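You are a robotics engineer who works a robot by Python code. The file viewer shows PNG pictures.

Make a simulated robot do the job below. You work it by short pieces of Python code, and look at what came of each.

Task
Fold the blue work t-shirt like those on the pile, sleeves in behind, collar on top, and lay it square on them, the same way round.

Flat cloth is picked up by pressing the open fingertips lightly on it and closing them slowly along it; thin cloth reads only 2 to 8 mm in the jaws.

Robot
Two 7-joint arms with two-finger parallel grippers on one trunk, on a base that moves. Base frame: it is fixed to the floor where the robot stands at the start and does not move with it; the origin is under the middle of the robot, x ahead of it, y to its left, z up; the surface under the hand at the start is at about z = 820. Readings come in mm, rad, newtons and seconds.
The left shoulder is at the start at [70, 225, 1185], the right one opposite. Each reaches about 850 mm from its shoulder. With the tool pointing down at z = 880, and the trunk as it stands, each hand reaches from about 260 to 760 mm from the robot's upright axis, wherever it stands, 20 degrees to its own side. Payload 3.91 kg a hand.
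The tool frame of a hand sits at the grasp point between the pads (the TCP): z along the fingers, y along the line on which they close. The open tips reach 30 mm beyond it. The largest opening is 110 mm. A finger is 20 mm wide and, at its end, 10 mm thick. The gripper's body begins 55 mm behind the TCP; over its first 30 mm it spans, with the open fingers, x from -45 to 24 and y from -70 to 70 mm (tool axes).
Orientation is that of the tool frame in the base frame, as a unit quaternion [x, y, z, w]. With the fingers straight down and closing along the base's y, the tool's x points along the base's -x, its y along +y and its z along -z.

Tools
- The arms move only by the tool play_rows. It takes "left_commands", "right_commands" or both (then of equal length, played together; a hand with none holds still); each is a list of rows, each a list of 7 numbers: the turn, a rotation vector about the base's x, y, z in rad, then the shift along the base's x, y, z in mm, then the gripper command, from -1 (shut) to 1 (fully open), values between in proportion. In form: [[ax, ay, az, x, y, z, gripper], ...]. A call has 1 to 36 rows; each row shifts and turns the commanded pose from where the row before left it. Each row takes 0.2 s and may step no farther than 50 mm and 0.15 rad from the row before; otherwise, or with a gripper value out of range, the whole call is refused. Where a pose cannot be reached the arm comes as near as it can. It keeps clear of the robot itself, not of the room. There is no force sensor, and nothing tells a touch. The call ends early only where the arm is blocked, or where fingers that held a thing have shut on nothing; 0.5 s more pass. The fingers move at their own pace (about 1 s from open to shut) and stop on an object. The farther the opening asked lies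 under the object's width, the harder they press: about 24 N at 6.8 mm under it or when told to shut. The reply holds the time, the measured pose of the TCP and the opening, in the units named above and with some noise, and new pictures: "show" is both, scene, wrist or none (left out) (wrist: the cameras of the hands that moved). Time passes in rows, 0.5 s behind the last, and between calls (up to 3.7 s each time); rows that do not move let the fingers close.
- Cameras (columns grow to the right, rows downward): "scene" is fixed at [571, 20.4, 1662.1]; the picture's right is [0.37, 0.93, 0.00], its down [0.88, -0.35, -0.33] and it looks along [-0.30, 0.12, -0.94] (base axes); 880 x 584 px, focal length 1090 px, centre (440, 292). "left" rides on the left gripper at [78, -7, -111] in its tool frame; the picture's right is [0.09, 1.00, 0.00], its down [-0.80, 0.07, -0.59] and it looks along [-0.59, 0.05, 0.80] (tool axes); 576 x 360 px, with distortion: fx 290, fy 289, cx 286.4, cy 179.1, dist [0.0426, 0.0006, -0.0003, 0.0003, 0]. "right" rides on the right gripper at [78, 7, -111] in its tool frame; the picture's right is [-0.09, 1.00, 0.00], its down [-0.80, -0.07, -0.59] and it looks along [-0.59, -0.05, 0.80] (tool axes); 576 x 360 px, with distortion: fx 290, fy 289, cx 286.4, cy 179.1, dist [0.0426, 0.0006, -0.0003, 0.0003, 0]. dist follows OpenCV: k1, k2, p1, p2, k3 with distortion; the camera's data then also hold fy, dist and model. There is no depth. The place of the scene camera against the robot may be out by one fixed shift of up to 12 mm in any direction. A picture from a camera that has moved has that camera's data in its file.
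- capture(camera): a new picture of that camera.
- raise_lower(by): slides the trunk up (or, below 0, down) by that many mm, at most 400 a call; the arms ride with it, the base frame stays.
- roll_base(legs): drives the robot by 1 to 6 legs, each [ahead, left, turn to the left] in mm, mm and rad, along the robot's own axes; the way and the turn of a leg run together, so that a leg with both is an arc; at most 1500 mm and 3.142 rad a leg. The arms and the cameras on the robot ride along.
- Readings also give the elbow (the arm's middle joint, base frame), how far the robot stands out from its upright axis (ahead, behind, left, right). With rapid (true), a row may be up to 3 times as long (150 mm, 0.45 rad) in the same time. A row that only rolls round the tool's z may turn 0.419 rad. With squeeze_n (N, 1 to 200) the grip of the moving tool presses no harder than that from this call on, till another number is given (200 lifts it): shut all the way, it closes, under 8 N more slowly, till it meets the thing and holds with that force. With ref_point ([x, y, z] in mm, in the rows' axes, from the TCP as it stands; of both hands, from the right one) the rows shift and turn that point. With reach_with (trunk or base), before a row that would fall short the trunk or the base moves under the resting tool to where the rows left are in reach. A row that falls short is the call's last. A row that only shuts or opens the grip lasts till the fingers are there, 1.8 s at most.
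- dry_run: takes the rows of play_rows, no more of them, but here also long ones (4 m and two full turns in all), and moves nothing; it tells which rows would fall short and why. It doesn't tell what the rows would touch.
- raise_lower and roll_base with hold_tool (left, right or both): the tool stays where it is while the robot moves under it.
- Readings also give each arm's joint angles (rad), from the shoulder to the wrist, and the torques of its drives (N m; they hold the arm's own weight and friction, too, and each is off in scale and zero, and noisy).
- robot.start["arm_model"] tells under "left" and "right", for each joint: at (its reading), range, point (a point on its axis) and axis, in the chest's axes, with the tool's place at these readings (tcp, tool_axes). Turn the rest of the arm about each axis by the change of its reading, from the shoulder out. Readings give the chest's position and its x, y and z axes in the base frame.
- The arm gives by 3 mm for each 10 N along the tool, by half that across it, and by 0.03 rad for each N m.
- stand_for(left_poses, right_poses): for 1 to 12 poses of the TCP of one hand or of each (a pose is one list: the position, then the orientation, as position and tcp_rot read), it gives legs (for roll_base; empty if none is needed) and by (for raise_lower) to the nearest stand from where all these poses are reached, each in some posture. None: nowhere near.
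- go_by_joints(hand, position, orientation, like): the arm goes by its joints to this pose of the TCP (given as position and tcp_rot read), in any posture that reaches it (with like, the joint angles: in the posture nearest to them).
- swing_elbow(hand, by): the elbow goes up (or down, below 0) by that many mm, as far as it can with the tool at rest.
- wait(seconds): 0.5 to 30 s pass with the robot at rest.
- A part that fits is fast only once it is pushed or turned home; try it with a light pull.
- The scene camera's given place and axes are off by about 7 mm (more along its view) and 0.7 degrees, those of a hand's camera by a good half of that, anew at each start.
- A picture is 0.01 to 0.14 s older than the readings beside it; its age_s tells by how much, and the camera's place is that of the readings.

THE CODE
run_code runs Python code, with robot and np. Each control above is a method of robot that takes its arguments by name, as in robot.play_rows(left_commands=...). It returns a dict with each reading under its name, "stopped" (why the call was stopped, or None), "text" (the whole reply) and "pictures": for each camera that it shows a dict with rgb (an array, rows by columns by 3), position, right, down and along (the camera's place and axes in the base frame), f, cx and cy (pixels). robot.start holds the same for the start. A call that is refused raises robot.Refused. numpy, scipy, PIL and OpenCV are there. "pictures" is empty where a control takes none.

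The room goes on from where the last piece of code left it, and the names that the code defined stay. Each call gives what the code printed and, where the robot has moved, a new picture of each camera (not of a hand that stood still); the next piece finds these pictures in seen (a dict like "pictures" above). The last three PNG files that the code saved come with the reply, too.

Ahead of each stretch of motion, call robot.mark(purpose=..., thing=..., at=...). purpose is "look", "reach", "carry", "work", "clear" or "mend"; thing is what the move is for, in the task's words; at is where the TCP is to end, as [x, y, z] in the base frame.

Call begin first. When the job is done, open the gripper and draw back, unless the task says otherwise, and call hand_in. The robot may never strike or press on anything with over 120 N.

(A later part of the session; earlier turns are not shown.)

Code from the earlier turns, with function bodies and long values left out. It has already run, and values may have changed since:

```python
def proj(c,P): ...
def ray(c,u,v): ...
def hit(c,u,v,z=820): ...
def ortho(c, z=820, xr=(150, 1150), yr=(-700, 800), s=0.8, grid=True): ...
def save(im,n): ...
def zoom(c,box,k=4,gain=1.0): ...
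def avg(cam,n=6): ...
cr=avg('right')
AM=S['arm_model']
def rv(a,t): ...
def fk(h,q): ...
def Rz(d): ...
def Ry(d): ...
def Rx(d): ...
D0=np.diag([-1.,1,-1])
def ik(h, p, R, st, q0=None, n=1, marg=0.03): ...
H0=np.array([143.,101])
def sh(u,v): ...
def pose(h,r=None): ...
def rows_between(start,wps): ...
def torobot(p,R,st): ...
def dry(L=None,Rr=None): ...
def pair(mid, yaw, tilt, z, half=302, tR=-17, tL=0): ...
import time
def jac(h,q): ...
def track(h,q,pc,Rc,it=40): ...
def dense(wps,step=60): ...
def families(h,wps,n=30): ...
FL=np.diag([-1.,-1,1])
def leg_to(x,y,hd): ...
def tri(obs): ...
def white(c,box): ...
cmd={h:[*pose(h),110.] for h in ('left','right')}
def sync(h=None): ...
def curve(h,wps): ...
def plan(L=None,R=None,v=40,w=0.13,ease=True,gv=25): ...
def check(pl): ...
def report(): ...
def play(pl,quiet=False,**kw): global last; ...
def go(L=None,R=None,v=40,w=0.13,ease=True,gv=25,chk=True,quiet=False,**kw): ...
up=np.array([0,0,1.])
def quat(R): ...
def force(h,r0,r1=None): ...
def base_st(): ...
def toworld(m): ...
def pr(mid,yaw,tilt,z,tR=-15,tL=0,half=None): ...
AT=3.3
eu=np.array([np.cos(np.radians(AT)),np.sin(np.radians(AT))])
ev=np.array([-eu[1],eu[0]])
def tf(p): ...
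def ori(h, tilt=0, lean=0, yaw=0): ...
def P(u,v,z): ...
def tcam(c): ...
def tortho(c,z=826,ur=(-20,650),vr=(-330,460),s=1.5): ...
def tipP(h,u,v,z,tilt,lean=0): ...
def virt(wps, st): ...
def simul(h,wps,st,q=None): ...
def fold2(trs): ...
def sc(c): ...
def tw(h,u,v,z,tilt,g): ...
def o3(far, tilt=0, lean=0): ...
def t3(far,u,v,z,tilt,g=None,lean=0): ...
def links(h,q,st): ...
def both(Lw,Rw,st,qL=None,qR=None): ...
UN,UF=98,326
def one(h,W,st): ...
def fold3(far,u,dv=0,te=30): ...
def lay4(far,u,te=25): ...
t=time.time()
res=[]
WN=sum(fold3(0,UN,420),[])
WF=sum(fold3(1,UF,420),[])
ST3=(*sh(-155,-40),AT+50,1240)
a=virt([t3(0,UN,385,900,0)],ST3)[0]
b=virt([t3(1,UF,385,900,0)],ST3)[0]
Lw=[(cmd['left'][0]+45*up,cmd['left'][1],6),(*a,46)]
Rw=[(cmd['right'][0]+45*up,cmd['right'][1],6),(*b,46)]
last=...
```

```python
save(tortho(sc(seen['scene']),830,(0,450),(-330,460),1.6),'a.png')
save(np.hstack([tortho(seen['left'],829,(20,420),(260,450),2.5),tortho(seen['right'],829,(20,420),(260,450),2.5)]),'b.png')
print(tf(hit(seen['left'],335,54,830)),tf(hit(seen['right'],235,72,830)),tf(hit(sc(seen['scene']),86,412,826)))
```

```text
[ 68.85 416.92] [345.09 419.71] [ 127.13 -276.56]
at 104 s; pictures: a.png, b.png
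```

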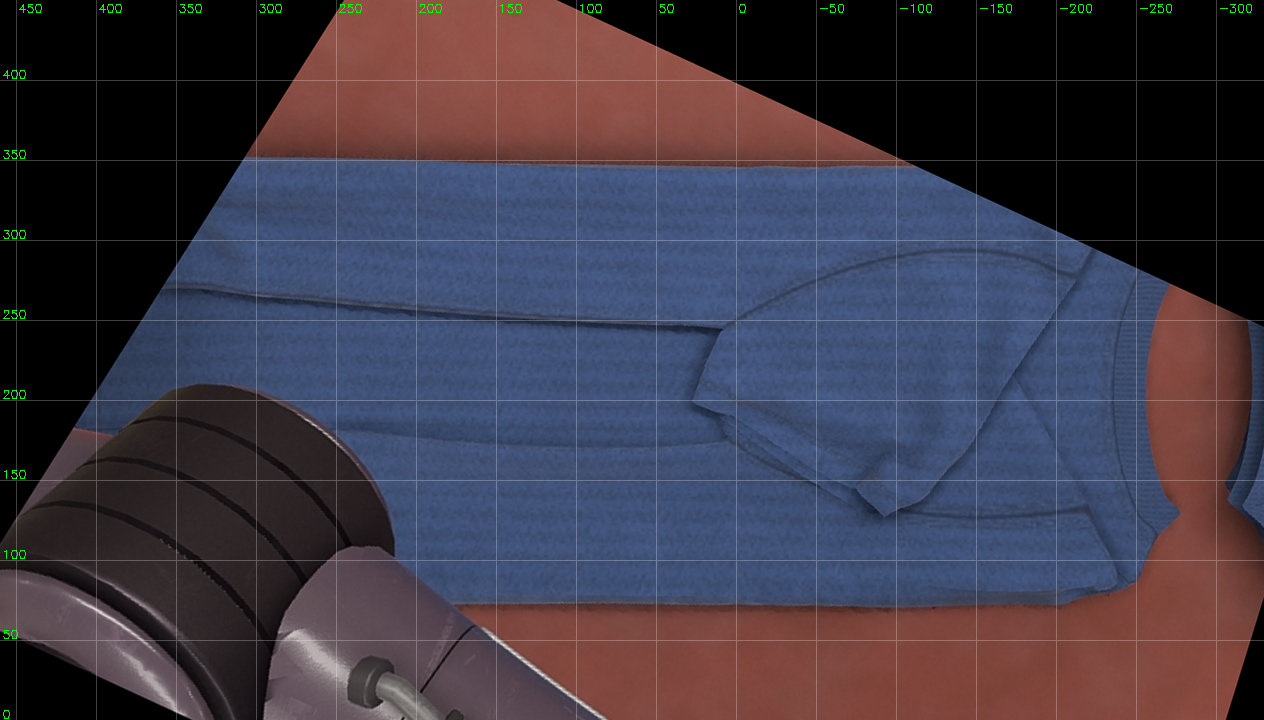

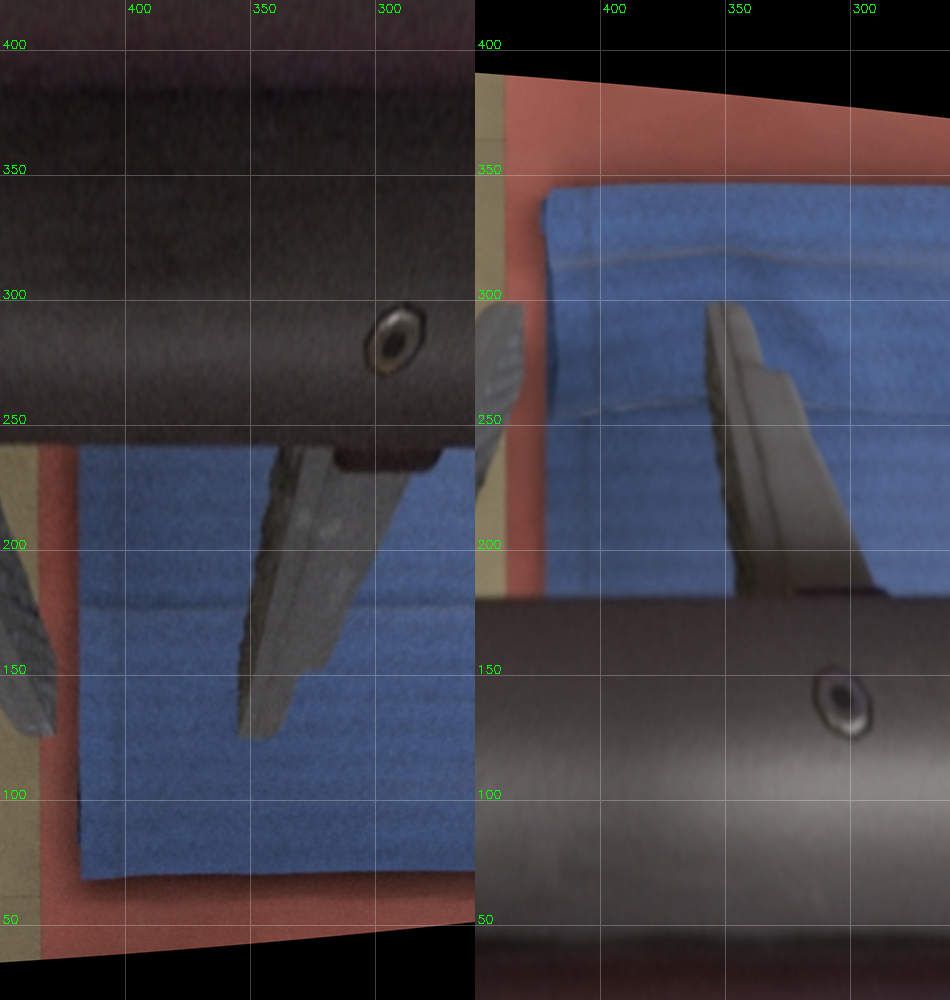

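```python
UN,UF=96,318
sync()
go([t3(0,UN,386,835,0,46)],[t3(1,UF,388,835,0,46)],v=22,quiet=True)
rf=last; sync()
go([t3(0,UN,386,823,0,46)],[t3(1,UF,388,823,0,46)],v=4.5,chk=False)
print(force('left',rf),force('right',rf))
```

```text
5 rows: every row is in reach
left [216.7 492.1 855.5] err [0.08 0.21 2.5 ] rot 0.011 w 44.7 q [ 1.6   0.36 -2.01  1.54 -1.14  0.03  1.89] tq [14.25 -1.1   6.55 -1.44  0.36  0.35  0.05]
right [439.  507.4 855. ] err [0.86 0.74 2.  ] rot 0.005 w 44.7 q [ 1.51 -0.06 -2.18  0.57 -1.16  0.46  0.05] tq [19.3  -0.36  3.08 -2.09 -0.05  0.04  0.  ]
t 107.0 stopped None chest [-6.7, 58.3, 1238.4] base [-6.2, 55.1, 0.933]
[-2.92  0.32  7.98] [0.71 0.07 5.41]
at 107 s; pictures: scene, right, left
```

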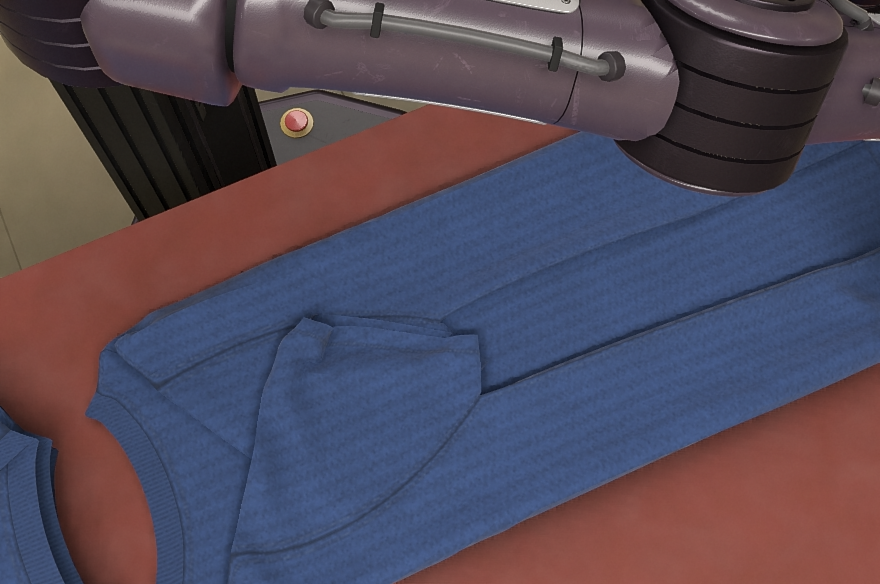

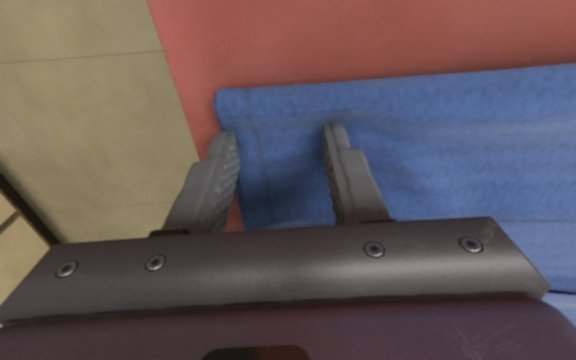

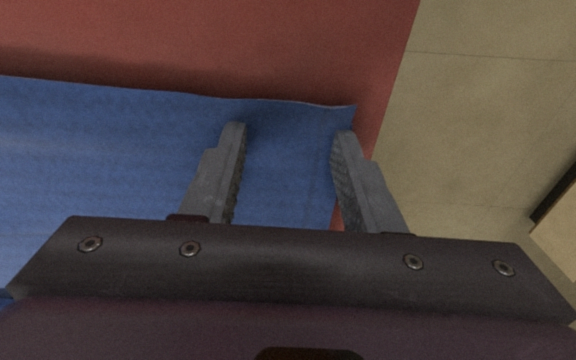

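```python
robot.mark(purpose='work',thing='blue t-shirt: pinch both corners of the hem',at=[float(v) for v in P(UN,370,854)])
go([t3(0,UN,370,823.3,0,0)],[t3(1,UF,372,823.1,0,0)],gv=4.3,ease=False,chk=False)
print(force('left',rf),force('right',rf))
```

```text
left [218.5 476.6 855.4] err [0.96 0.69 2.1 ] rot 0.014 w 6.0 q [ 1.6   0.34 -2.01  1.58 -1.13  0.01  1.94] tq [12.75 -1.28  6.47 -0.42  0.2   0.65  0.08]
right [439.2 491.4 855.1] err [0.14 0.71 2.  ] rot 0.004 w 3.9 q [ 1.53  0.05 -2.11  0.75 -1.15  0.36  0.09] tq [19.14  0.77  3.37 -2.66 -0.28 -0.07 -0.04]
t 109.5 stopped None chest [-6.5, 58.8, 1240.3] base [-6.2, 55.1, 0.933]
[-1.53  2.73  8.73] [-0.29  0.43  5.57]
at 110 s; pictures: scene, right, left
```

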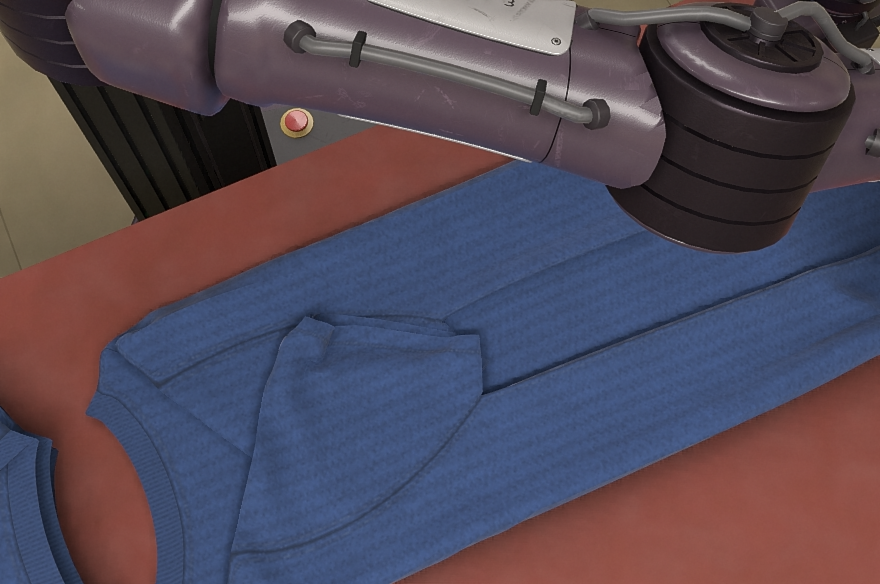

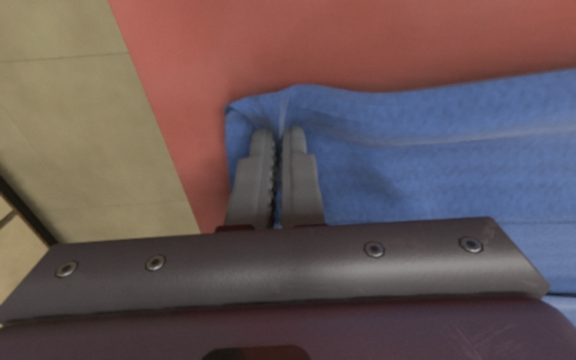

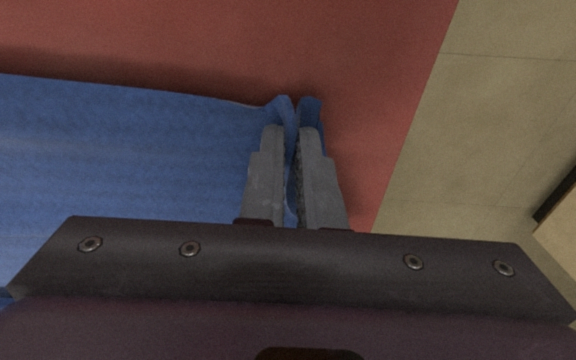

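```python
def A3(far,u,d): return [t3(far,u,360+d,872,-4),t3(far,u,338+d,925,-2),t3(far,u,308+d,965,6)]
robot.mark(purpose='work',thing='blue t-shirt: fold the hem up to the shoulders',at=[float(v) for v in P(UN,-190,875)])
go(A3(0,UN-1,0),A3(1,UF+1,2),v=22)
```

```text
9 rows: every row is in reach
left [221.3 408.7 994.9] err [ 1.01 -2.13  0.06] rot 0.005 w 5.2 q [ 2.    0.24 -1.96  1.89 -1.24  0.23  2.32] tq [13.78  1.8   7.2  -3.42 -0.17  0.12  0.05]
right [445.2 424.6 994.7] err [ 1.39 -1.12 -0.14] rot 0.005 w 3.6 q [ 1.88  0.49 -1.98  1.46 -1.24  0.27  0.27] tq [19.11  0.03  7.63 -2.11  0.21 -0.16  0.  ]
t 112.5 stopped None chest [-5.1, 58.3, 1239.1] base [-6.2, 55.1, 0.933]
at 113 s; pictures: scene, right, left
```

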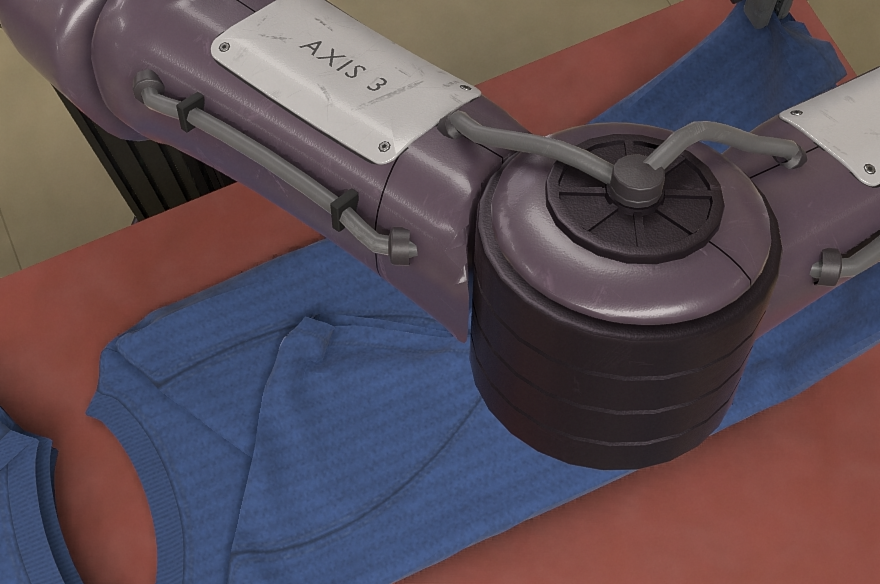

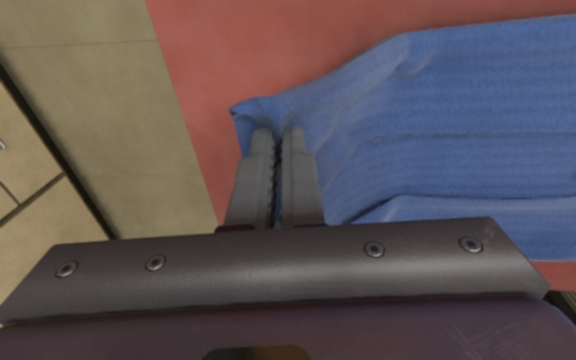

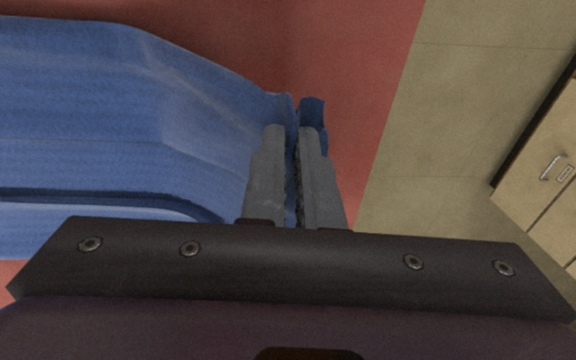

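```python
x,y,hd=base_st(); tgt=np.array([x,y])-410*ev
last=robot.roll_base(legs=[leg_to(tgt[0],tgt[1],hd)]); sync(); report()
print(tf(cmd['left'][0]),tf(cmd['right'][0]),tf(base_st()[:2]))
```

```text
left [242.2   3.4 995.1] err [0. 0. 0.] rot 0.000 w 5.2 q [ 2.    0.24 -1.96  1.89 -1.24  0.23  2.32] tq [13.6   1.08  7.08 -3.34 -0.12  0.31  0.02]
right [466.3  18.9 994.9] err [0. 0. 0.] rot 0.000 w 3.6 q [ 1.88  0.49 -1.98  1.46 -1.24  0.27  0.27] tq [18.73 -0.71  7.37 -2.56  0.18 -0.02 -0.07]
t 116.0 stopped None chest [14.7, -346.7, 1239.1] base [13.5, -357.1, 0.93]
[  93.42 -103.15] [ 318.04 -100.57] [-155.66 -449.89]
at 116 s; pictures: scene, right, left
```

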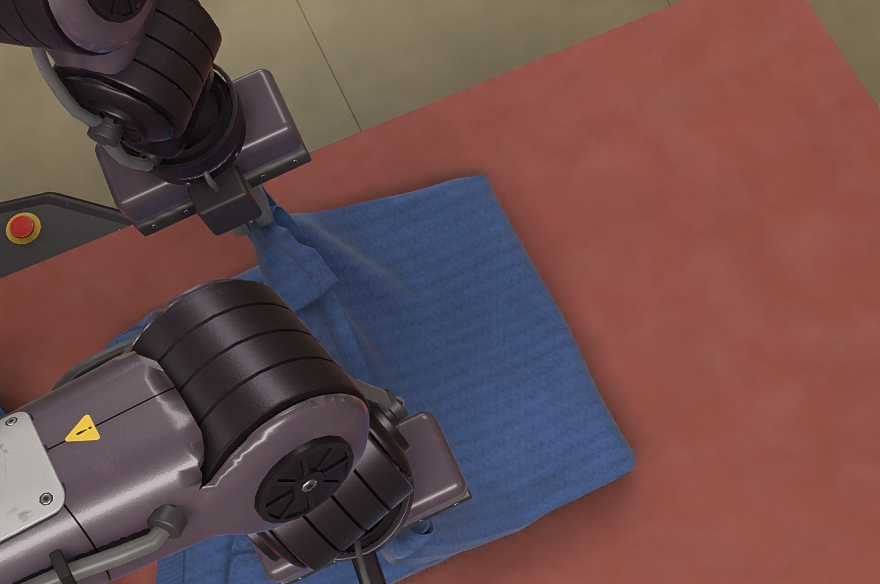

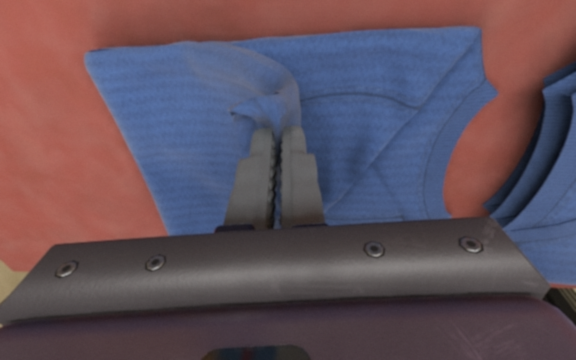

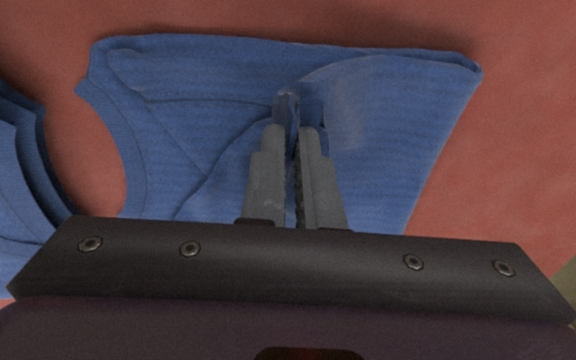

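```python
c=sc(seen['scene'])
print(tf(hit(c,488,178,835)),tf(hit(c,560,315,833)),tf(hit(c,635,463,835)))
p,e=tri([(c,487,178),(seen['left'],481,70)]);print(tf(p),p[2],e)
p,e=tri([(c,635,465),(seen['right'],86,53)]);print(tf(p),p[2],e)
print('collar tips',tf(hit(seen['left'],74,91,825)),tf(hit(seen['right'],497,93,825)))
print('shoulders',tf(hit(seen['left'],93,42,828)),tf(hit(seen['right'],479,28,828)))
save(tortho(seen['left'],830,(20,420),(-400,200),2),'a.png'); save(tortho(seen['right'],830,(20,420),(-400,200),2),'b.png')
```

```text
[81.43 93.61] [213.19  94.31] [343.38  92.13]
[82.97 92.41] 843.6002881598332 [array([ 0.9, -2.3]), array([-2.7,  1.1])]
[345.52  87.44] 851.2044055420075 [array([-0.6, -0.7]), array([-0.5, -0.7])]
collar tips [ 127.78 -276.13] [ 280.95 -273.89]
shoulders [  83.99 -246.73] [ 337.16 -241.5 ]
at 116 s; pictures: a.png, b.png
```

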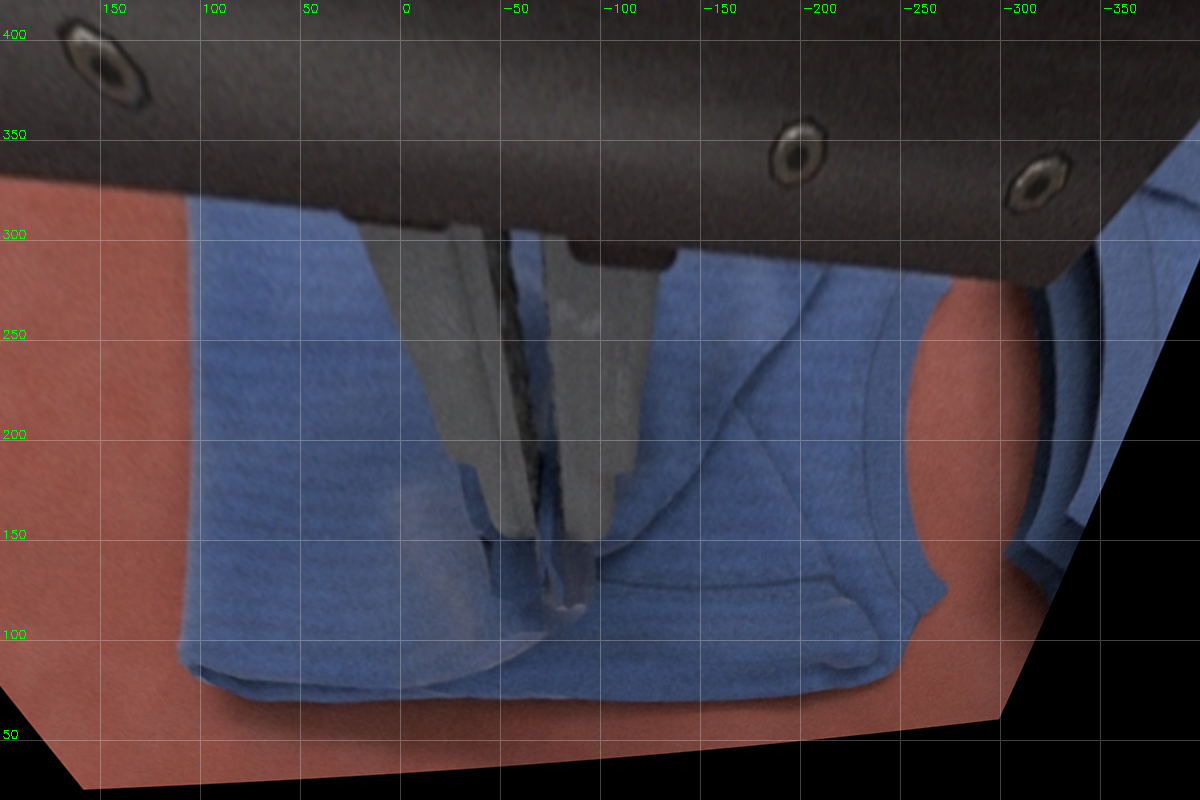

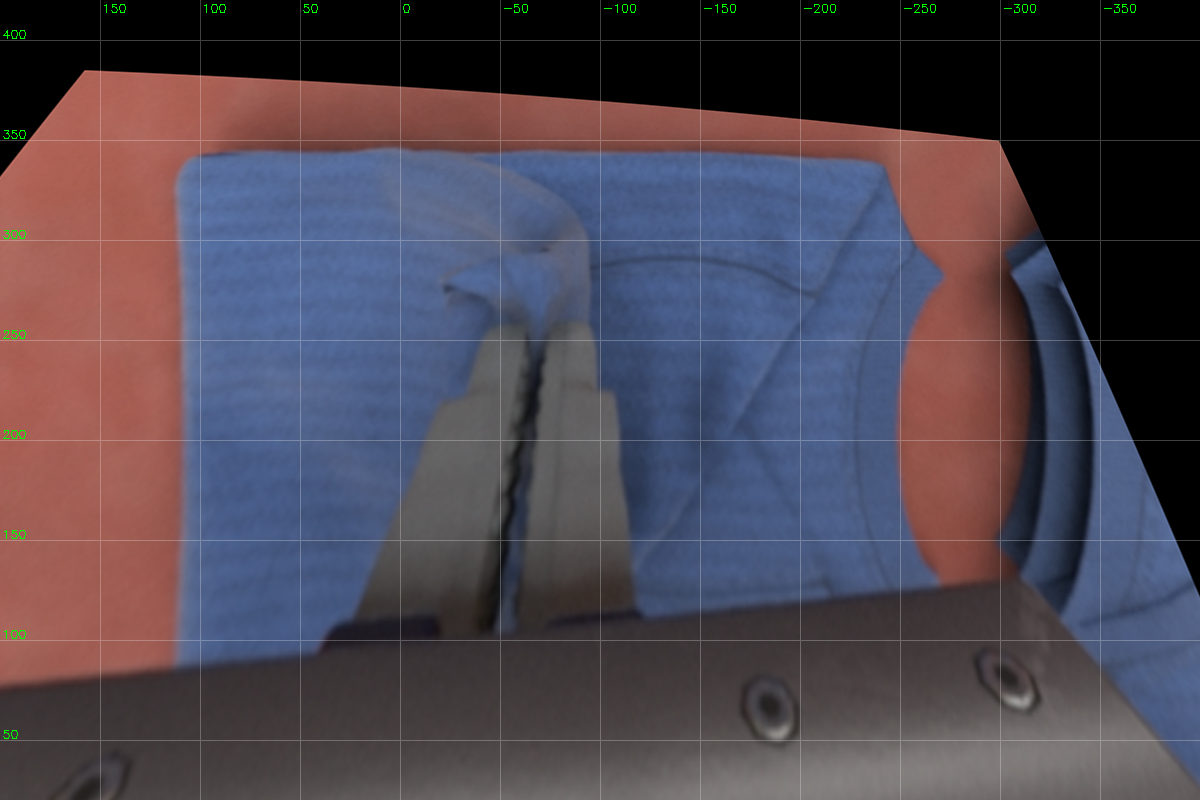

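```python
def B3(far,u,d): return [t3(far,u,-135+d,925,16),t3(far,u,-163+d,880,26),t3(far,u,-177+d,847,30)]
if go(B3(0,UN-1,0),B3(1,UF+2,2),v=20):
    c=sc(robot.capture(camera='scene')['pictures']['scene']); save(tortho(c,838,(0,450),(-330,200),2),'a.png')
```

```text
9 rows: left hand would fall short: row 8 (row 8: the arm would meet the robot's body; short by 10.0 mm and 0.017 rad; the last pose is in reach with the trunk moved by -50.0 mm; with reach_with the robot looks for a place from which the rows are in reach)
Traceback (most recent call last):
  File "code61", line 3, in <module>
    if go(B3(0,UN-1,0),B3(1,UF+2,2),v=20):
       ~~^^^^^^^^^^^^^^^^^^^^^^^^^^^^^^^^
  File "code12", line 49, in go
    if chk and not check(pl): raise RuntimeError('not in reach')
                              ^^^^^^^^^^^^^^^^^^^^^^^^^^^^^^^^^^
RuntimeError: not in reach
at 116 s; pictures: scene
```

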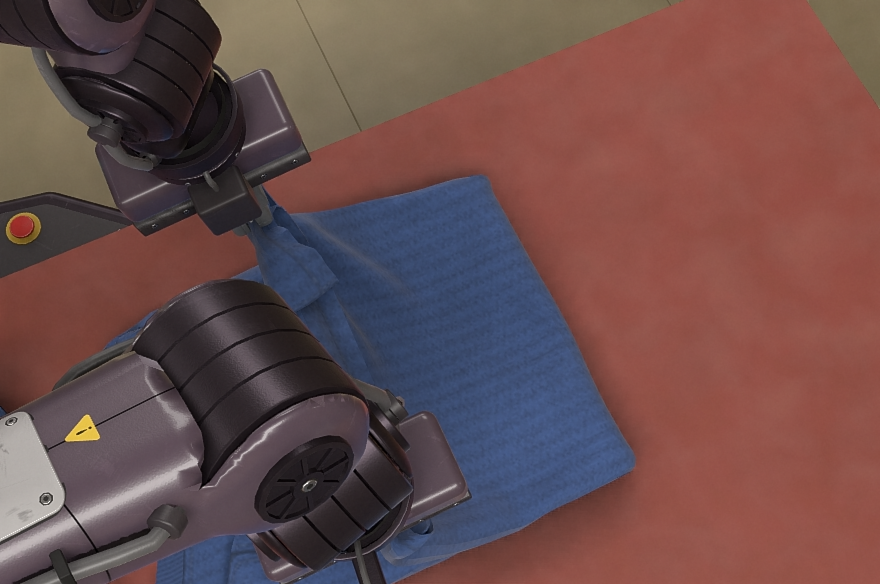

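```python
def B3(far,u,d,te): return [t3(far,u,-135+d,925,0.45*te),t3(far,u,-163+d,880,0.8*te),t3(far,u,-177+d,847,te)]
def C3(far,u,d,te): return [t3(far,u,-178+d,848,te,22),t3(far,u,-196+d,868,te*0.6,26),t3(far,u,-196+d,905,0,40)]
for te in (25,20,15,10):
    print(te,end=' '); check(plan(B3(0,UN-1,0,te)+C3(0,UN-1,0,te),B3(1,UF+2,2,30)+C3(1,UF+2,2,30),v=20))
```

```text
25 14 rows: every row is in reach
20 14 rows: every row is in reach
15 14 rows: every row is in reach
10 14 rows: every row is in reach
at 116 s; pictures: scene
```

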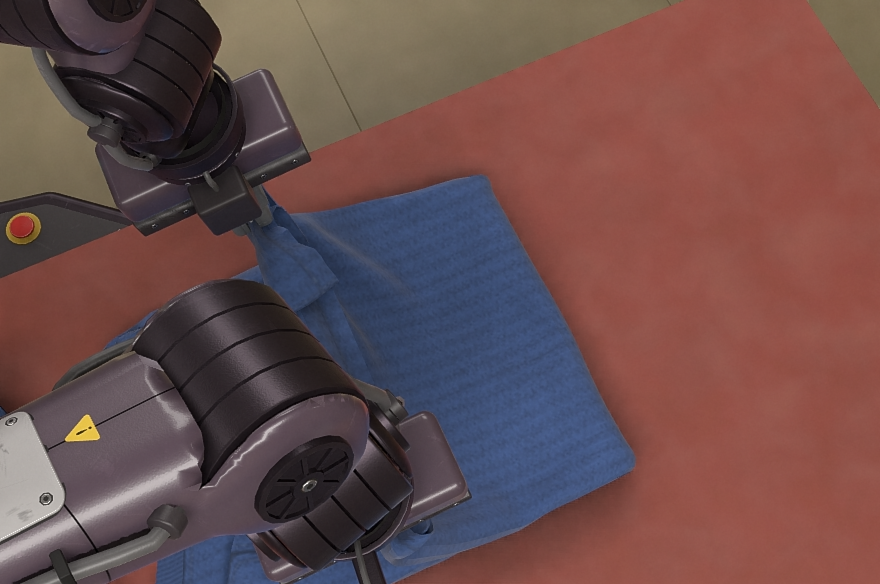

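```python
if go(B3(0,UN-1,0,24),B3(1,UF+2,2,30),v=20):
    c=sc(robot.capture(camera='scene')['pictures']['scene']); save(tortho(c,838,(0,450),(-330,200),2),'a.png')
```

```text
9 rows: every row is in reach
left [248.5 -82.  874.6] err [-0.23  0.42  0.19] rot 0.005 w 5.2 q [ 1.8  -0.31 -2.14  1.77 -1.29 -0.07  2.74] tq [11.23  2.32  6.08 -1.58 -0.76  0.14  0.1 ]
right [472.9 -69.4 873.6] err [-0.51  0.86  0.62] rot 0.004 w 3.6 q [ 1.59  1.06 -2.08  1.92 -0.57 -0.18  0.02] tq [13.22 -0.53  7.96  0.8   0.94 -0.1   0.  ]
t 118.9 stopped None chest [15.3, -348.4, 1239.1] base [13.5, -357.2, 0.93]
at 119 s; pictures: scene, right, left, a.png
```

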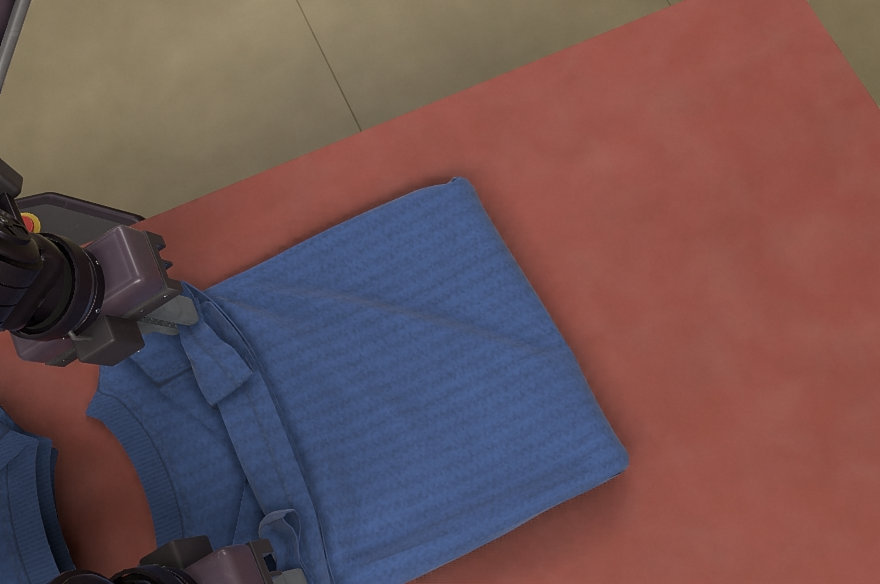

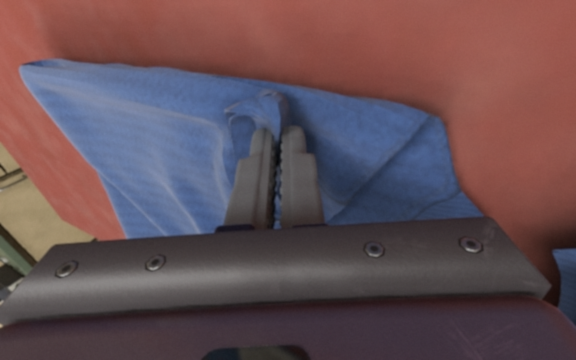

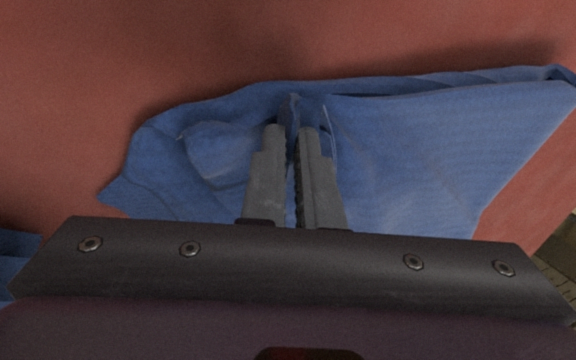

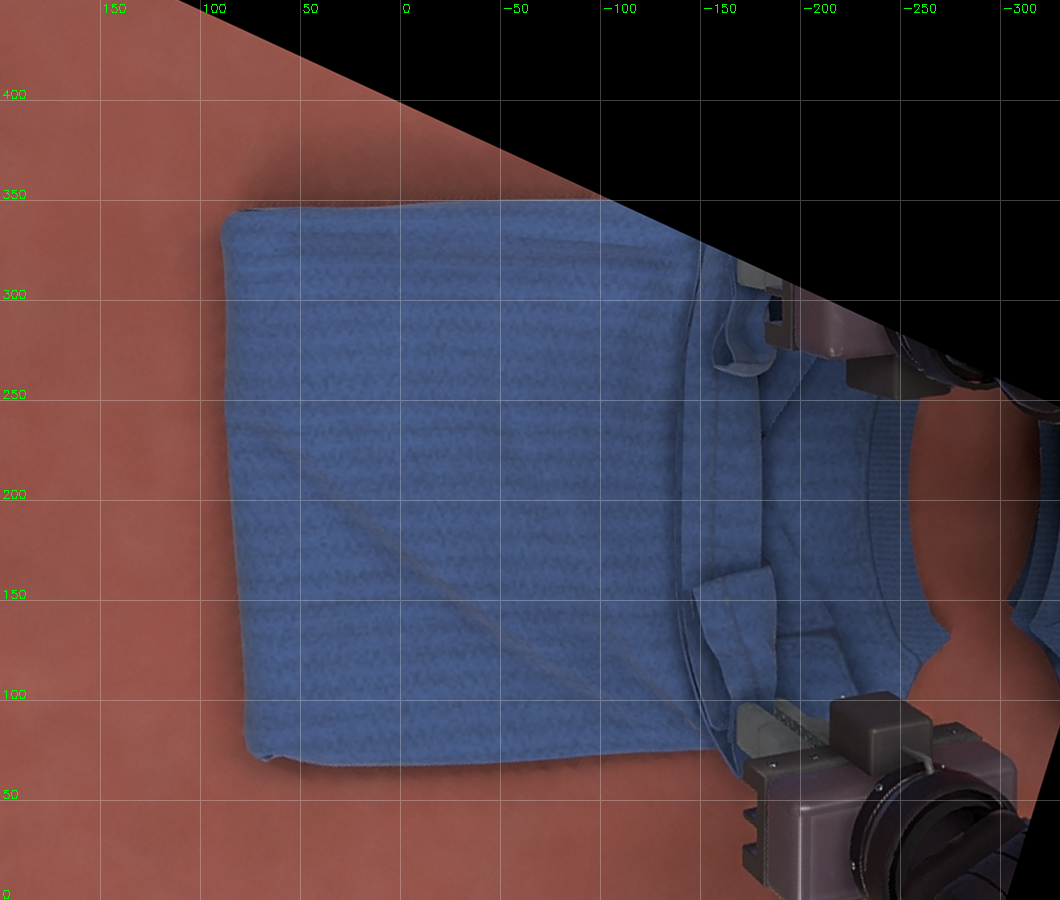

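```python
robot.mark(purpose='clear',thing='blue t-shirt: let go of the hem',at=[float(v) for v in P(UN,-196,935)])
go(C3(0,UN-1,0,24),C3(1,UF+2,2,30),v=15,gv=11,ease=False)
save(zoom(cr,(0,160,140,330),6,1),'a.png')
for px in ((0,244),(24,263),(10,265)): print(tf(hit(cr,*px,821)),tf(hit(cr,*px,0)))
```

```text
7 rows: every row is in reach
left [248.8 -88.3 934.7] err [-0.33  0.91 -0.3 ] rot 0.007 w 40.3 q [ 1.86  0.08 -1.97  1.92 -1.12  0.15  2.51] tq [12.73  0.98  7.26 -2.36  0.    0.26  0.07]
right [473.5 -73.  935.6] err [-0.14  1.26  0.6 ] rot 0.005 w 39.5 q [ 1.82  0.69 -2.04  1.69 -1.24  0.15  0.28] tq [16.86 -1.18  7.36 -1.47 -0.12  0.05 -0.05]
t 130.5 stopped None chest [14.4, -346.7, 1239.2] base [13.5, -357.1, 0.93]
[ 491.95 -842.43] [ 1245.08 -2122.5 ]
[ 561.15 -836.6 ] [ 1439.54 -2106.13]
[ 562.55 -871.76] [ 1443.48 -2204.93]
at 131 s; pictures: scene, right, left, a.png
```

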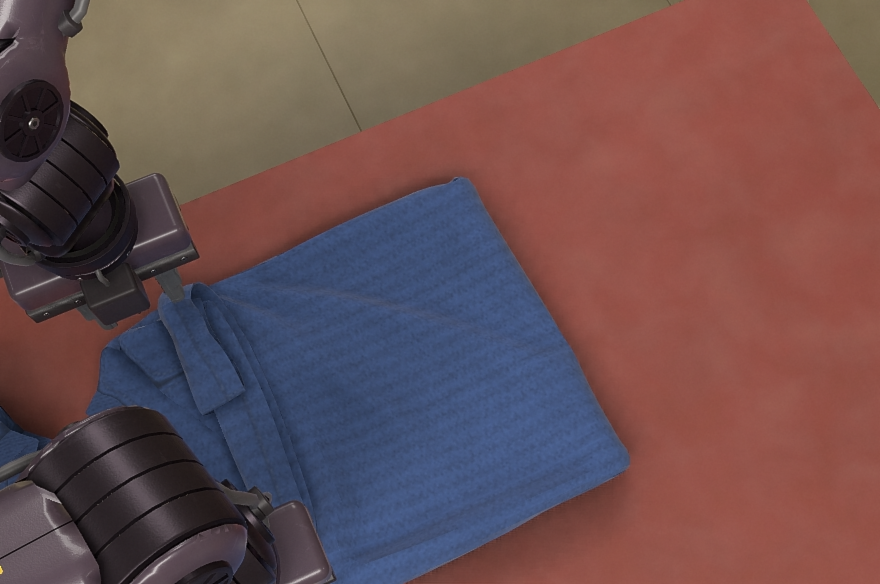

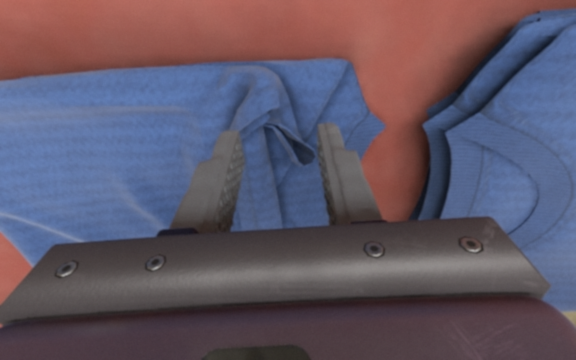

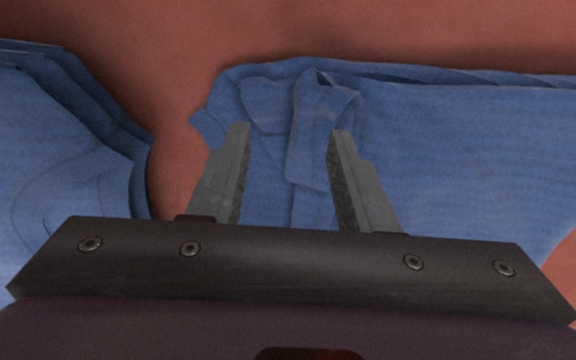

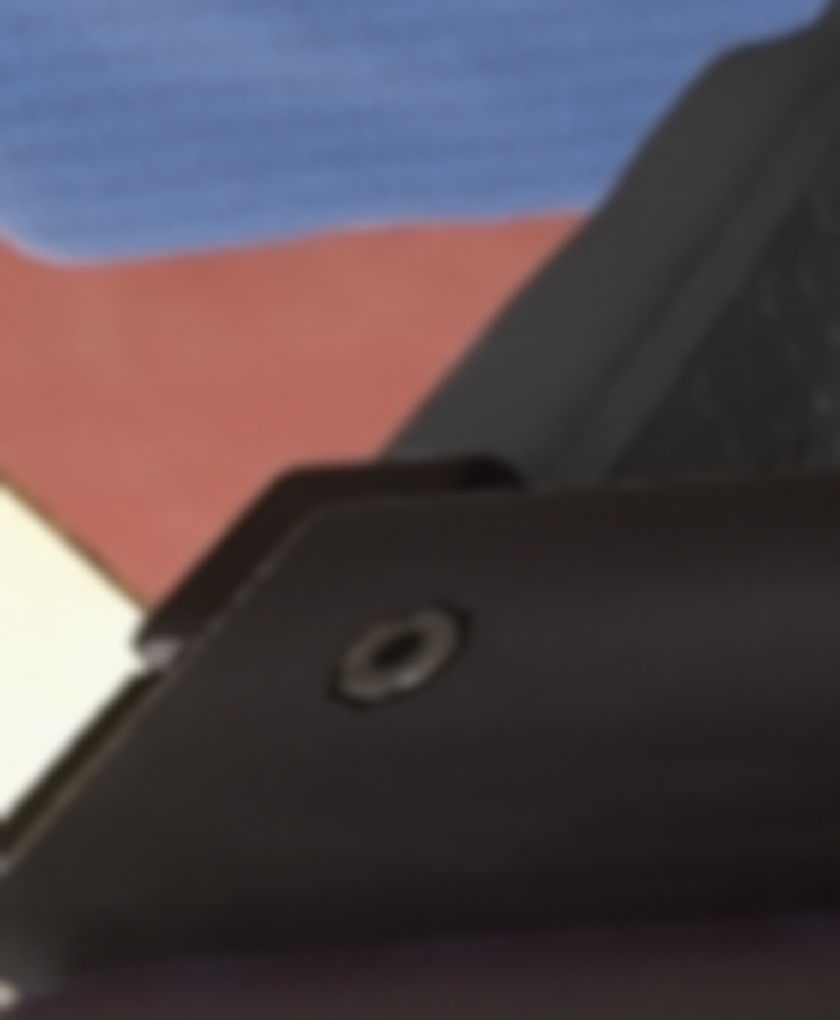

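```python
sync()
for W in ([t3(1,340,-400,1080,0,60),t3(1,370,-790,1200,0,66)],[t3(1,340,-400,1080,0,60),t3(1,370,-700,1200,-10,66,8)],[t3(1,340,-400,1080,0,60),t3(1,400,-640,1200,-18,66,10)]):
    check(plan(None,W,v=45))
```

```text
17 rows: right hand would fall short: row 7, 8, 9, 10, 11, 12, 13, 14, 15, 16, 17 (row 7: joint 3, 5 at its end (1 is at the shoulder); short by 43.0 mm and 0.0 rad; another posture of the arm reaches the last pose; with reach_with the robot looks for a place from which the rows are in reach)
15 rows: right hand would fall short: row 7, 8, 9, 10, 11, 12, 13, 14, 15 (row 7: joint 3, 5 at its end (1 is at the shoulder); short by 45.0 mm and 0.0 rad; another posture of the arm reaches the last pose; with reach_with the robot looks for a place from which the rows are in reach)
13 rows: right hand would fall short: row 6, 7, 8, 9, 10, 11, 12, 13 (row 6: joint 3, 5 at its end (1 is at the shoulder); short by 17.0 mm and 0.0 rad; another posture of the arm reaches the last pose; with reach_with the robot looks for a place from which the rows are in reach)
at 131 s; pictures: scene
```

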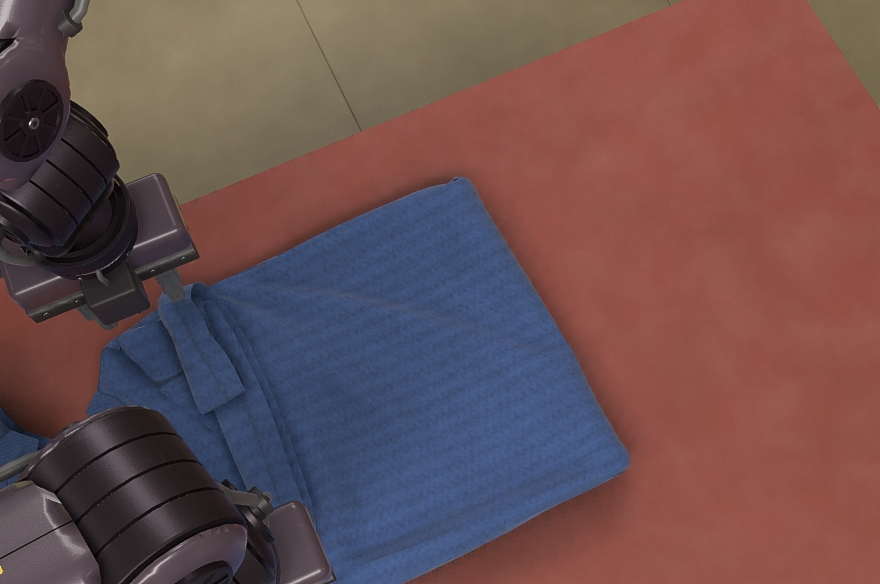

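```python
C=[]
for (u1,z1,l1),(u2,v2,z2,t2,l2) in [((400,1030,10),(430,-720,1100,-15,15)),((420,1050,15),(450,-700,1160,-20,20)),((420,1050,15),(430,-760,1130,-20,15)),((430,1060,20),(480,-660,1200,-25,25))]:
    W=[t3(1,u1,-400,z1,-5,60,l1),t3(1,u2,v2,z2,t2,66,l2)]; C.append(W)
    check(plan(None,W,v=45))
```

```text
14 rows: right hand would fall short: row 6, 7, 8, 9, 10, 11, 12, 13, 14 (row 6: joint 3, 5 at its end (1 is at the shoulder); short by 16.0 mm and 0.017 rad; another posture of the arm reaches the last pose; with reach_with the robot looks for a place from which the rows are in reach)
14 rows: right hand would fall short: row 6, 7, 8, 9, 10, 11, 12, 13, 14 (row 6: joint 3, 5 at its end (1 is at the shoulder); short by 11.0 mm and 0.017 rad; another posture of the arm reaches the last pose; with reach_with the robot looks for a place from which the rows are in reach)
16 rows: right hand would fall short: row 7, 8, 9, 10, 11, 12, 13, 14, 15, 16 (row 7: joint 3, 5 at its end (1 is at the shoulder); short by 36.0 mm and 0.035 rad; another posture of the arm reaches the last pose; with reach_with the robot looks for a place from which the rows are in reach)
14 rows: right hand would fall short: row 7, 8, 9, 10, 11, 12, 13, 14 (row 7: joint 3, 5 at its end (1 is at the shoulder); short by 45.0 mm and 0.052 rad; another posture of the arm reaches the last pose; with reach_with the robot looks for a place from which the rows are in reach)
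at 131 s; pictures: scene
```

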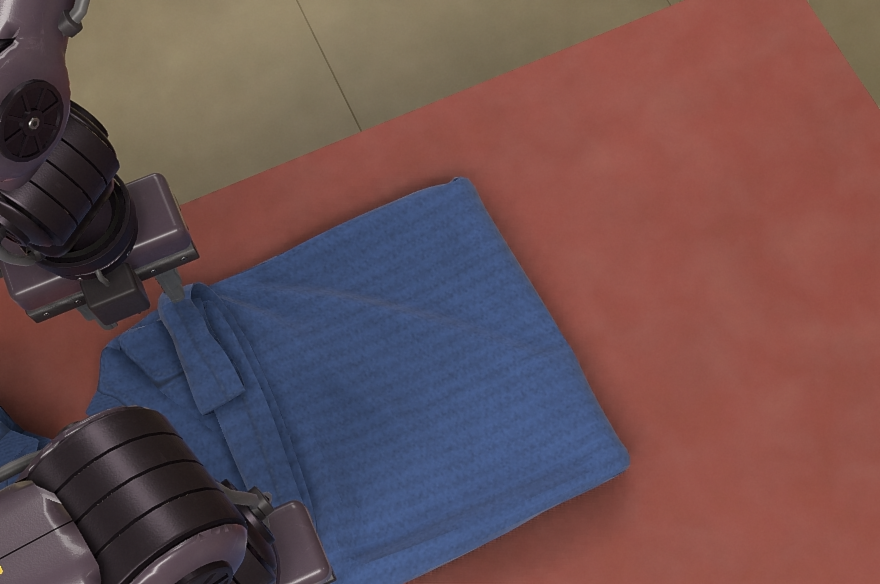

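```python
c0=seen['right']; p0,R0=pose('right')
camrel={'position':R0.T@(c0['position']-p0),**{k:R0.T@c0[k] for k in ('right','down','along')}}
def camat(p,R):
    d=dict(c0); d['position']=p+R@camrel['position']
    for k in ('right','down','along'): d[k]=R@camrel[k]
    return d
T_pile=np.array([P(u,v,865) for u in (70,360) for v in (-690,-560)])
T_floor=np.array([P(u,v,z) for u in (-400,-150,100,350,550) for v in (-950,-1150,-1350) for z in (150,)])
def vis(c,T,occl):
    uv=proj({k:v for k,v in c.items() if k!='dist'},T); ok=(uv[:,0]>8)&(uv[:,0]<568)&(uv[:,1]>8)&(uv[:,1]<212)
    if occl:
        s=(821-c['position'][2])/(T[:,2]-c['position'][2]); X=c['position']+(T-c['position'])*s[:,None]
        d=X[:,:2]-H0; ok&=~((d@eu>-5)&(d@ev>-840))
    return ok
x,y,hd=base_st(); Cb=Rz(hd); ob=np.array(last['chest position']); q0=np.array(last['right_joint angles']); lo,hi=np.array(AM['right']['range']).T
rng=np.random.default_rng(0); out=[]
for k in range(30000):
    q=np.clip(q0+rng.normal(0,1,7)*[0.6,0.7,0.5,0.5,0.8,0.7,1.2],lo+0.1,hi-0.1)
    a,b,pts=fk('right',q); p=Cb@a+ob; R=Cb@b; uvp=tf(p)
    if p[2]<1020 or uvp[1]<-800 or uvp[0]<60 or uvp[0]>520 or R[2,2]>-0.3: continue
    c=camat(p,R); n1=vis(c,T_pile,0).sum(); n2=vis(c,T_floor,1).sum()
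    if n2>=6: out.append((n1*1.0+n2-1.5*np.abs(q-q0).max()-np.linalg.norm(p-p0)/200,n1,n2,q,p,R))
out.sort(key=lambda r:-r[0])
for r in out[:8]: print(round(r[0],1),r[1],r[2],r[3],tf(r[4]),round(r[4][2]),Rz(AT).T@r[5][:,2],Rz(AT).T@r[5][:,0])
```

```text
3.7 0 9 [ 0.53  2.26 -1.07  1.86 -1.37  0.11  0.41] [ 419.24 -769.69] 1034 [-0.04 -0.45 -0.89] [ 0.27 -0.86  0.42]
3.3 2 6 [ 2.24  0.48 -1.8   2.04 -1.37  1.19 -1.72] [  66.63 -275.45] 1155 [-0.39 -0.43 -0.82] [-0.83  0.55  0.1 ]
2.7 2 6 [ 2.14  0.03 -1.99  1.29 -1.37  1.09 -2.21] [ 97.38 -80.91] 1129 [-0.36 -0.21 -0.91] [-0.87  0.43  0.25]
2.6 2 6 [ 2.74  0.48 -2.04  1.44 -0.35  1.84 -0.4 ] [  90.07 -206.5 ] 1451 [-0.61 -0.11 -0.78] [-0.34  0.93  0.14]
at 131 s; pictures: none, as the robot has not moved
```

```python
import itertools
QL=np.array([1.7,0.4,-2.0,1.3,-1.2,0.2,-0.3]); QR=np.array([1.7,0.9,-2.0,2.0,-1.1,-0.2,-2.2])
WP=((-330,1250),(-415,1165),(-500,1080),(-590,985),(-675,885))
def besttilt(h,far,u,st,lean,tilts):
    C=Rz(st[2]).T; q=(QL if h=='left' else QR).copy(); out=[]
    for (v,z),ts in zip(WP,tilts):
        ok=[]; qn=None; be=1e9
        for tl in ts:
            p,R=t3(far,u,v,z,tl,None,lean); e,qq,el,m=track(h,q,C@(p-[st[0],st[1],st[3]])-[4,0,0],C@R,22 if out else 40)
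            if e<2: ok.append(tl)
            if e<be-0.5: be=e;qn=qq
        q=qn; out.append(ok if ok else round(be))
        if not ok and be>25: break
    return out
TL=((0,-20,-40),(0,-20,-40),(0,15,-20),(15,0,-15),(30,20,10,0))
t=time.time(); res=[]
for hd,vb,ub,cz in itertools.product((-25,-40,-55),(-460,-390,-320),(-150,-200),(1280,1380)):
    st=(*sh(ub,vb),AT+hd,cz); a=besttilt('left',1,312,st,0,TL)
    if len(a)==5 and all(isinstance(x,list) for x in a):
        b=besttilt('right',0,115,st,0,TL); print(hd,vb,ub,cz,'L',a,'R',b)
print(time.time()-t)
```

```text
-25 -460 -200 1380 L [[0, -40], [0, -20, -40], [0, 15, -20], [15, 0, -15], [10, 0]] R [30]
-25 -390 -150 1280 L [[0, -20, -40], [0, -20, -40], [0, 15, -20], [15, 0, -15], [0]] R [[0], [0, -20], [0, 15, -20], [-15], 66]
-25 -390 -150 1380 L [[0, -20, -40], [0, -20, -40], [0, 15, -20], [15, 0, -15], [0]] R [[0], [0], [0, 15, -20], [-15], 83]
-25 -390 -200 1280 L [[0, -20, -40], [0, -20, -40], [0, 15, -20], [15, 0, -15], [0]] R [[0], [0], [0, 15, -20], [-15], 74]
-40 -320 -150 1380 L [[0, -40], [0, -20, -40], [0, 15, -20], [15, 0, -15], [0]] R [[0], [0], 8, 48]
6.67094874382019
at 131 s; pictures: none, as the robot has not moved
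```

```python
def seeds(h,p,R,n=10,seed=0):
    rng=np.random.default_rng(seed); lo,hi=np.array(AM[h]['range']).T; S_=[]
    for k in range(n):
        e,q,el,m=track(h,rng.uniform(lo,hi),p,R,45)
        if e<2 and all(np.abs(q-s).max()>0.6 for s in S_): S_.append(q)
    return S_
def loc(w,st): C=Rz(st[2]).T; return C@(w[0]-[st[0],st[1],st[3]])-[4,0,0],C@w[1]
def pathfam(h,W,st,n=10):
    out=[]
    for q in seeds(h,*loc(W[-1],st),n):
        qe=q; E=0; M=9
        for w in W[::-1]:
            e,q,el,m=track(h,q,*loc(w,st),16); E=max(E,e); M=min(M,m)
            if E>30: break
        out.append((round(E),round(M,2),q,qe))
    return sorted(out,key=lambda r:(r[0],-r[1]))
def layW(far,u,te=35): return [t3(far,u,v,z,tl) for (v,z),tl in zip(WP,(0,8,16,26,te))]
t=time.time()
for hd,vb,ub,cz in itertools.product((0,-20,-40),(-520,-440),(-160,-260),(1300,1430)):
    st=(*sh(ub,vb),AT+hd,cz); a=pathfam('left',layW(1,312),st,8)
    if a and a[0][0]<15:
        b=pathfam('right',layW(0,115),st,8); print(hd,vb,ub,cz,'L',a[0],'R',b[0] if b else None)
    else: print(hd,vb,ub,cz,'L',a[0][0] if a else None)
print(time.time()-t)
```

```text
0 -520 -160 1300 L None
0 -520 -160 1430 L None
0 -520 -260 1300 L None
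0 -520 -260 1430 L None
0 -440 -160 1300 L None
0 -440 -160 1430 L None
0 -440 -260 1300 L None
0 -440 -260 1430 L None
-20 -520 -160 1300 L None
-20 -520 -160 1430 L None
-20 -520 -260 1300 L None
-20 -520 -260 1430 L None
-20 -440 -160 1300 L None
-20 -440 -160 1430 L None
-20 -440 -260 1300 L None
-20 -440 -260 1430 L None
-40 -520 -160 1300 L None
-40 -520 -160 1430 L None
-40 -520 -260 1300 L (7, np.float64(0.0), array([ 2.76, -0.08,  1.9 ,  1.86,  0.87,  1.07,  0.29]), array([ 1.52, -0.32,  2.39,  0.75,  0.98,  1.15,  1.69])) R None
-40 -520 -260 1430 L None
-40 -440 -160 1300 L 56
-40 -440 -160 1430 L None
-40 -440 -260 1300 L None
-40 -440 -260 1430 L None
4.856294870376587
at 131 s; pictures: none, as the robot has not moved
```

```python
def lookR(az,tilt): return Rz(AT+az)@Ry(-tilt)@D0@FL
good=[]
for (u,v,z,az,tl) in ((380,-800,1200,-60,40),(400,-760,1200,-65,45),(350,-820,1150,-70,40),(420,-780,1250,-55,45),(330,-850,1200,-75,45)):
    W=[(P(430,-380,1080),lookR(-10,28),70),(P(u,v,z),lookR(az,tl),80)]
    c=camat(*W[-1][:2]); print((u,v,z,az,tl),vis(c,T_pile,0).sum(),vis(c,T_floor,1).sum(),tf(c['position']),end=' ')
    if check(plan(None,W,v=45,w=0.14)): good.append(W)
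```

```text
(380, -800, 1200, -60, 40) 0 13 [ 366.1 -793.4] 17 rows: right hand would fall short: row 7, 8, 9, 10, 11, 12, 13, 14, 15, 16, 17 (row 7: joint 3, 5 at its end (1 is at the shoulder); short by 35.0 mm and 0.07 rad; another posture of the arm reaches the last pose; with reach_with the robot looks for a place from which the rows are in reach)
(400, -760, 1200, -65, 45) 0 10 [ 381.74 -741.5 ] 16 rows: right hand would fall short: row 7, 8, 9, 10, 11, 12, 13, 14, 15, 16 (row 7: joint 3, 5 at its end (1 is at the shoulder); short by 37.0 mm and 0.087 rad; another posture of the arm reaches the last pose; with reach_with the robot looks for a place from which the rows are in reach)
(350, -820, 1150, -70, 40) 0 14 [ 337.46 -811.08] 18 rows: right hand would fall short: row 7, 8, 9, 10, 11, 12, 13, 14, 15, 16, 17, 18 (row 7: joint 3, 5 at its end (1 is at the shoulder); short by 22.0 mm and 0.035 rad; another posture of the arm reaches the last pose; with reach_with the robot looks for a place from which the rows are in reach)
(420, -780, 1250, -55, 45) 0 11 [ 398.8  -764.95] 17 rows: right hand would fall short: row 7, 8, 9, 10, 11, 12, 13, 14, 15, 16, 17 (row 7: joint 3, 5 at its end (1 is at the shoulder); short by 35.0 mm and 0.07 rad; another posture of the arm reaches the last pose; with reach_with the robot looks for a place from which the rows are in reach)
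(330, -850, 1200, -75, 45) 0 13 [ 315.22 -828.61] 19 rows: right hand would fall short: row 7, 8, 9, 10, 11, 12, 13, 14, 15, 16, 17, 18, 19 (row 7: joint 3, 5 at its end (1 is at the shoulder); short by 22.0 mm and 0.035 rad; another posture of the arm reaches the last pose; with reach_with the robot looks for a place from which the rows are in reach)
at 131 s; pictures: scene
```

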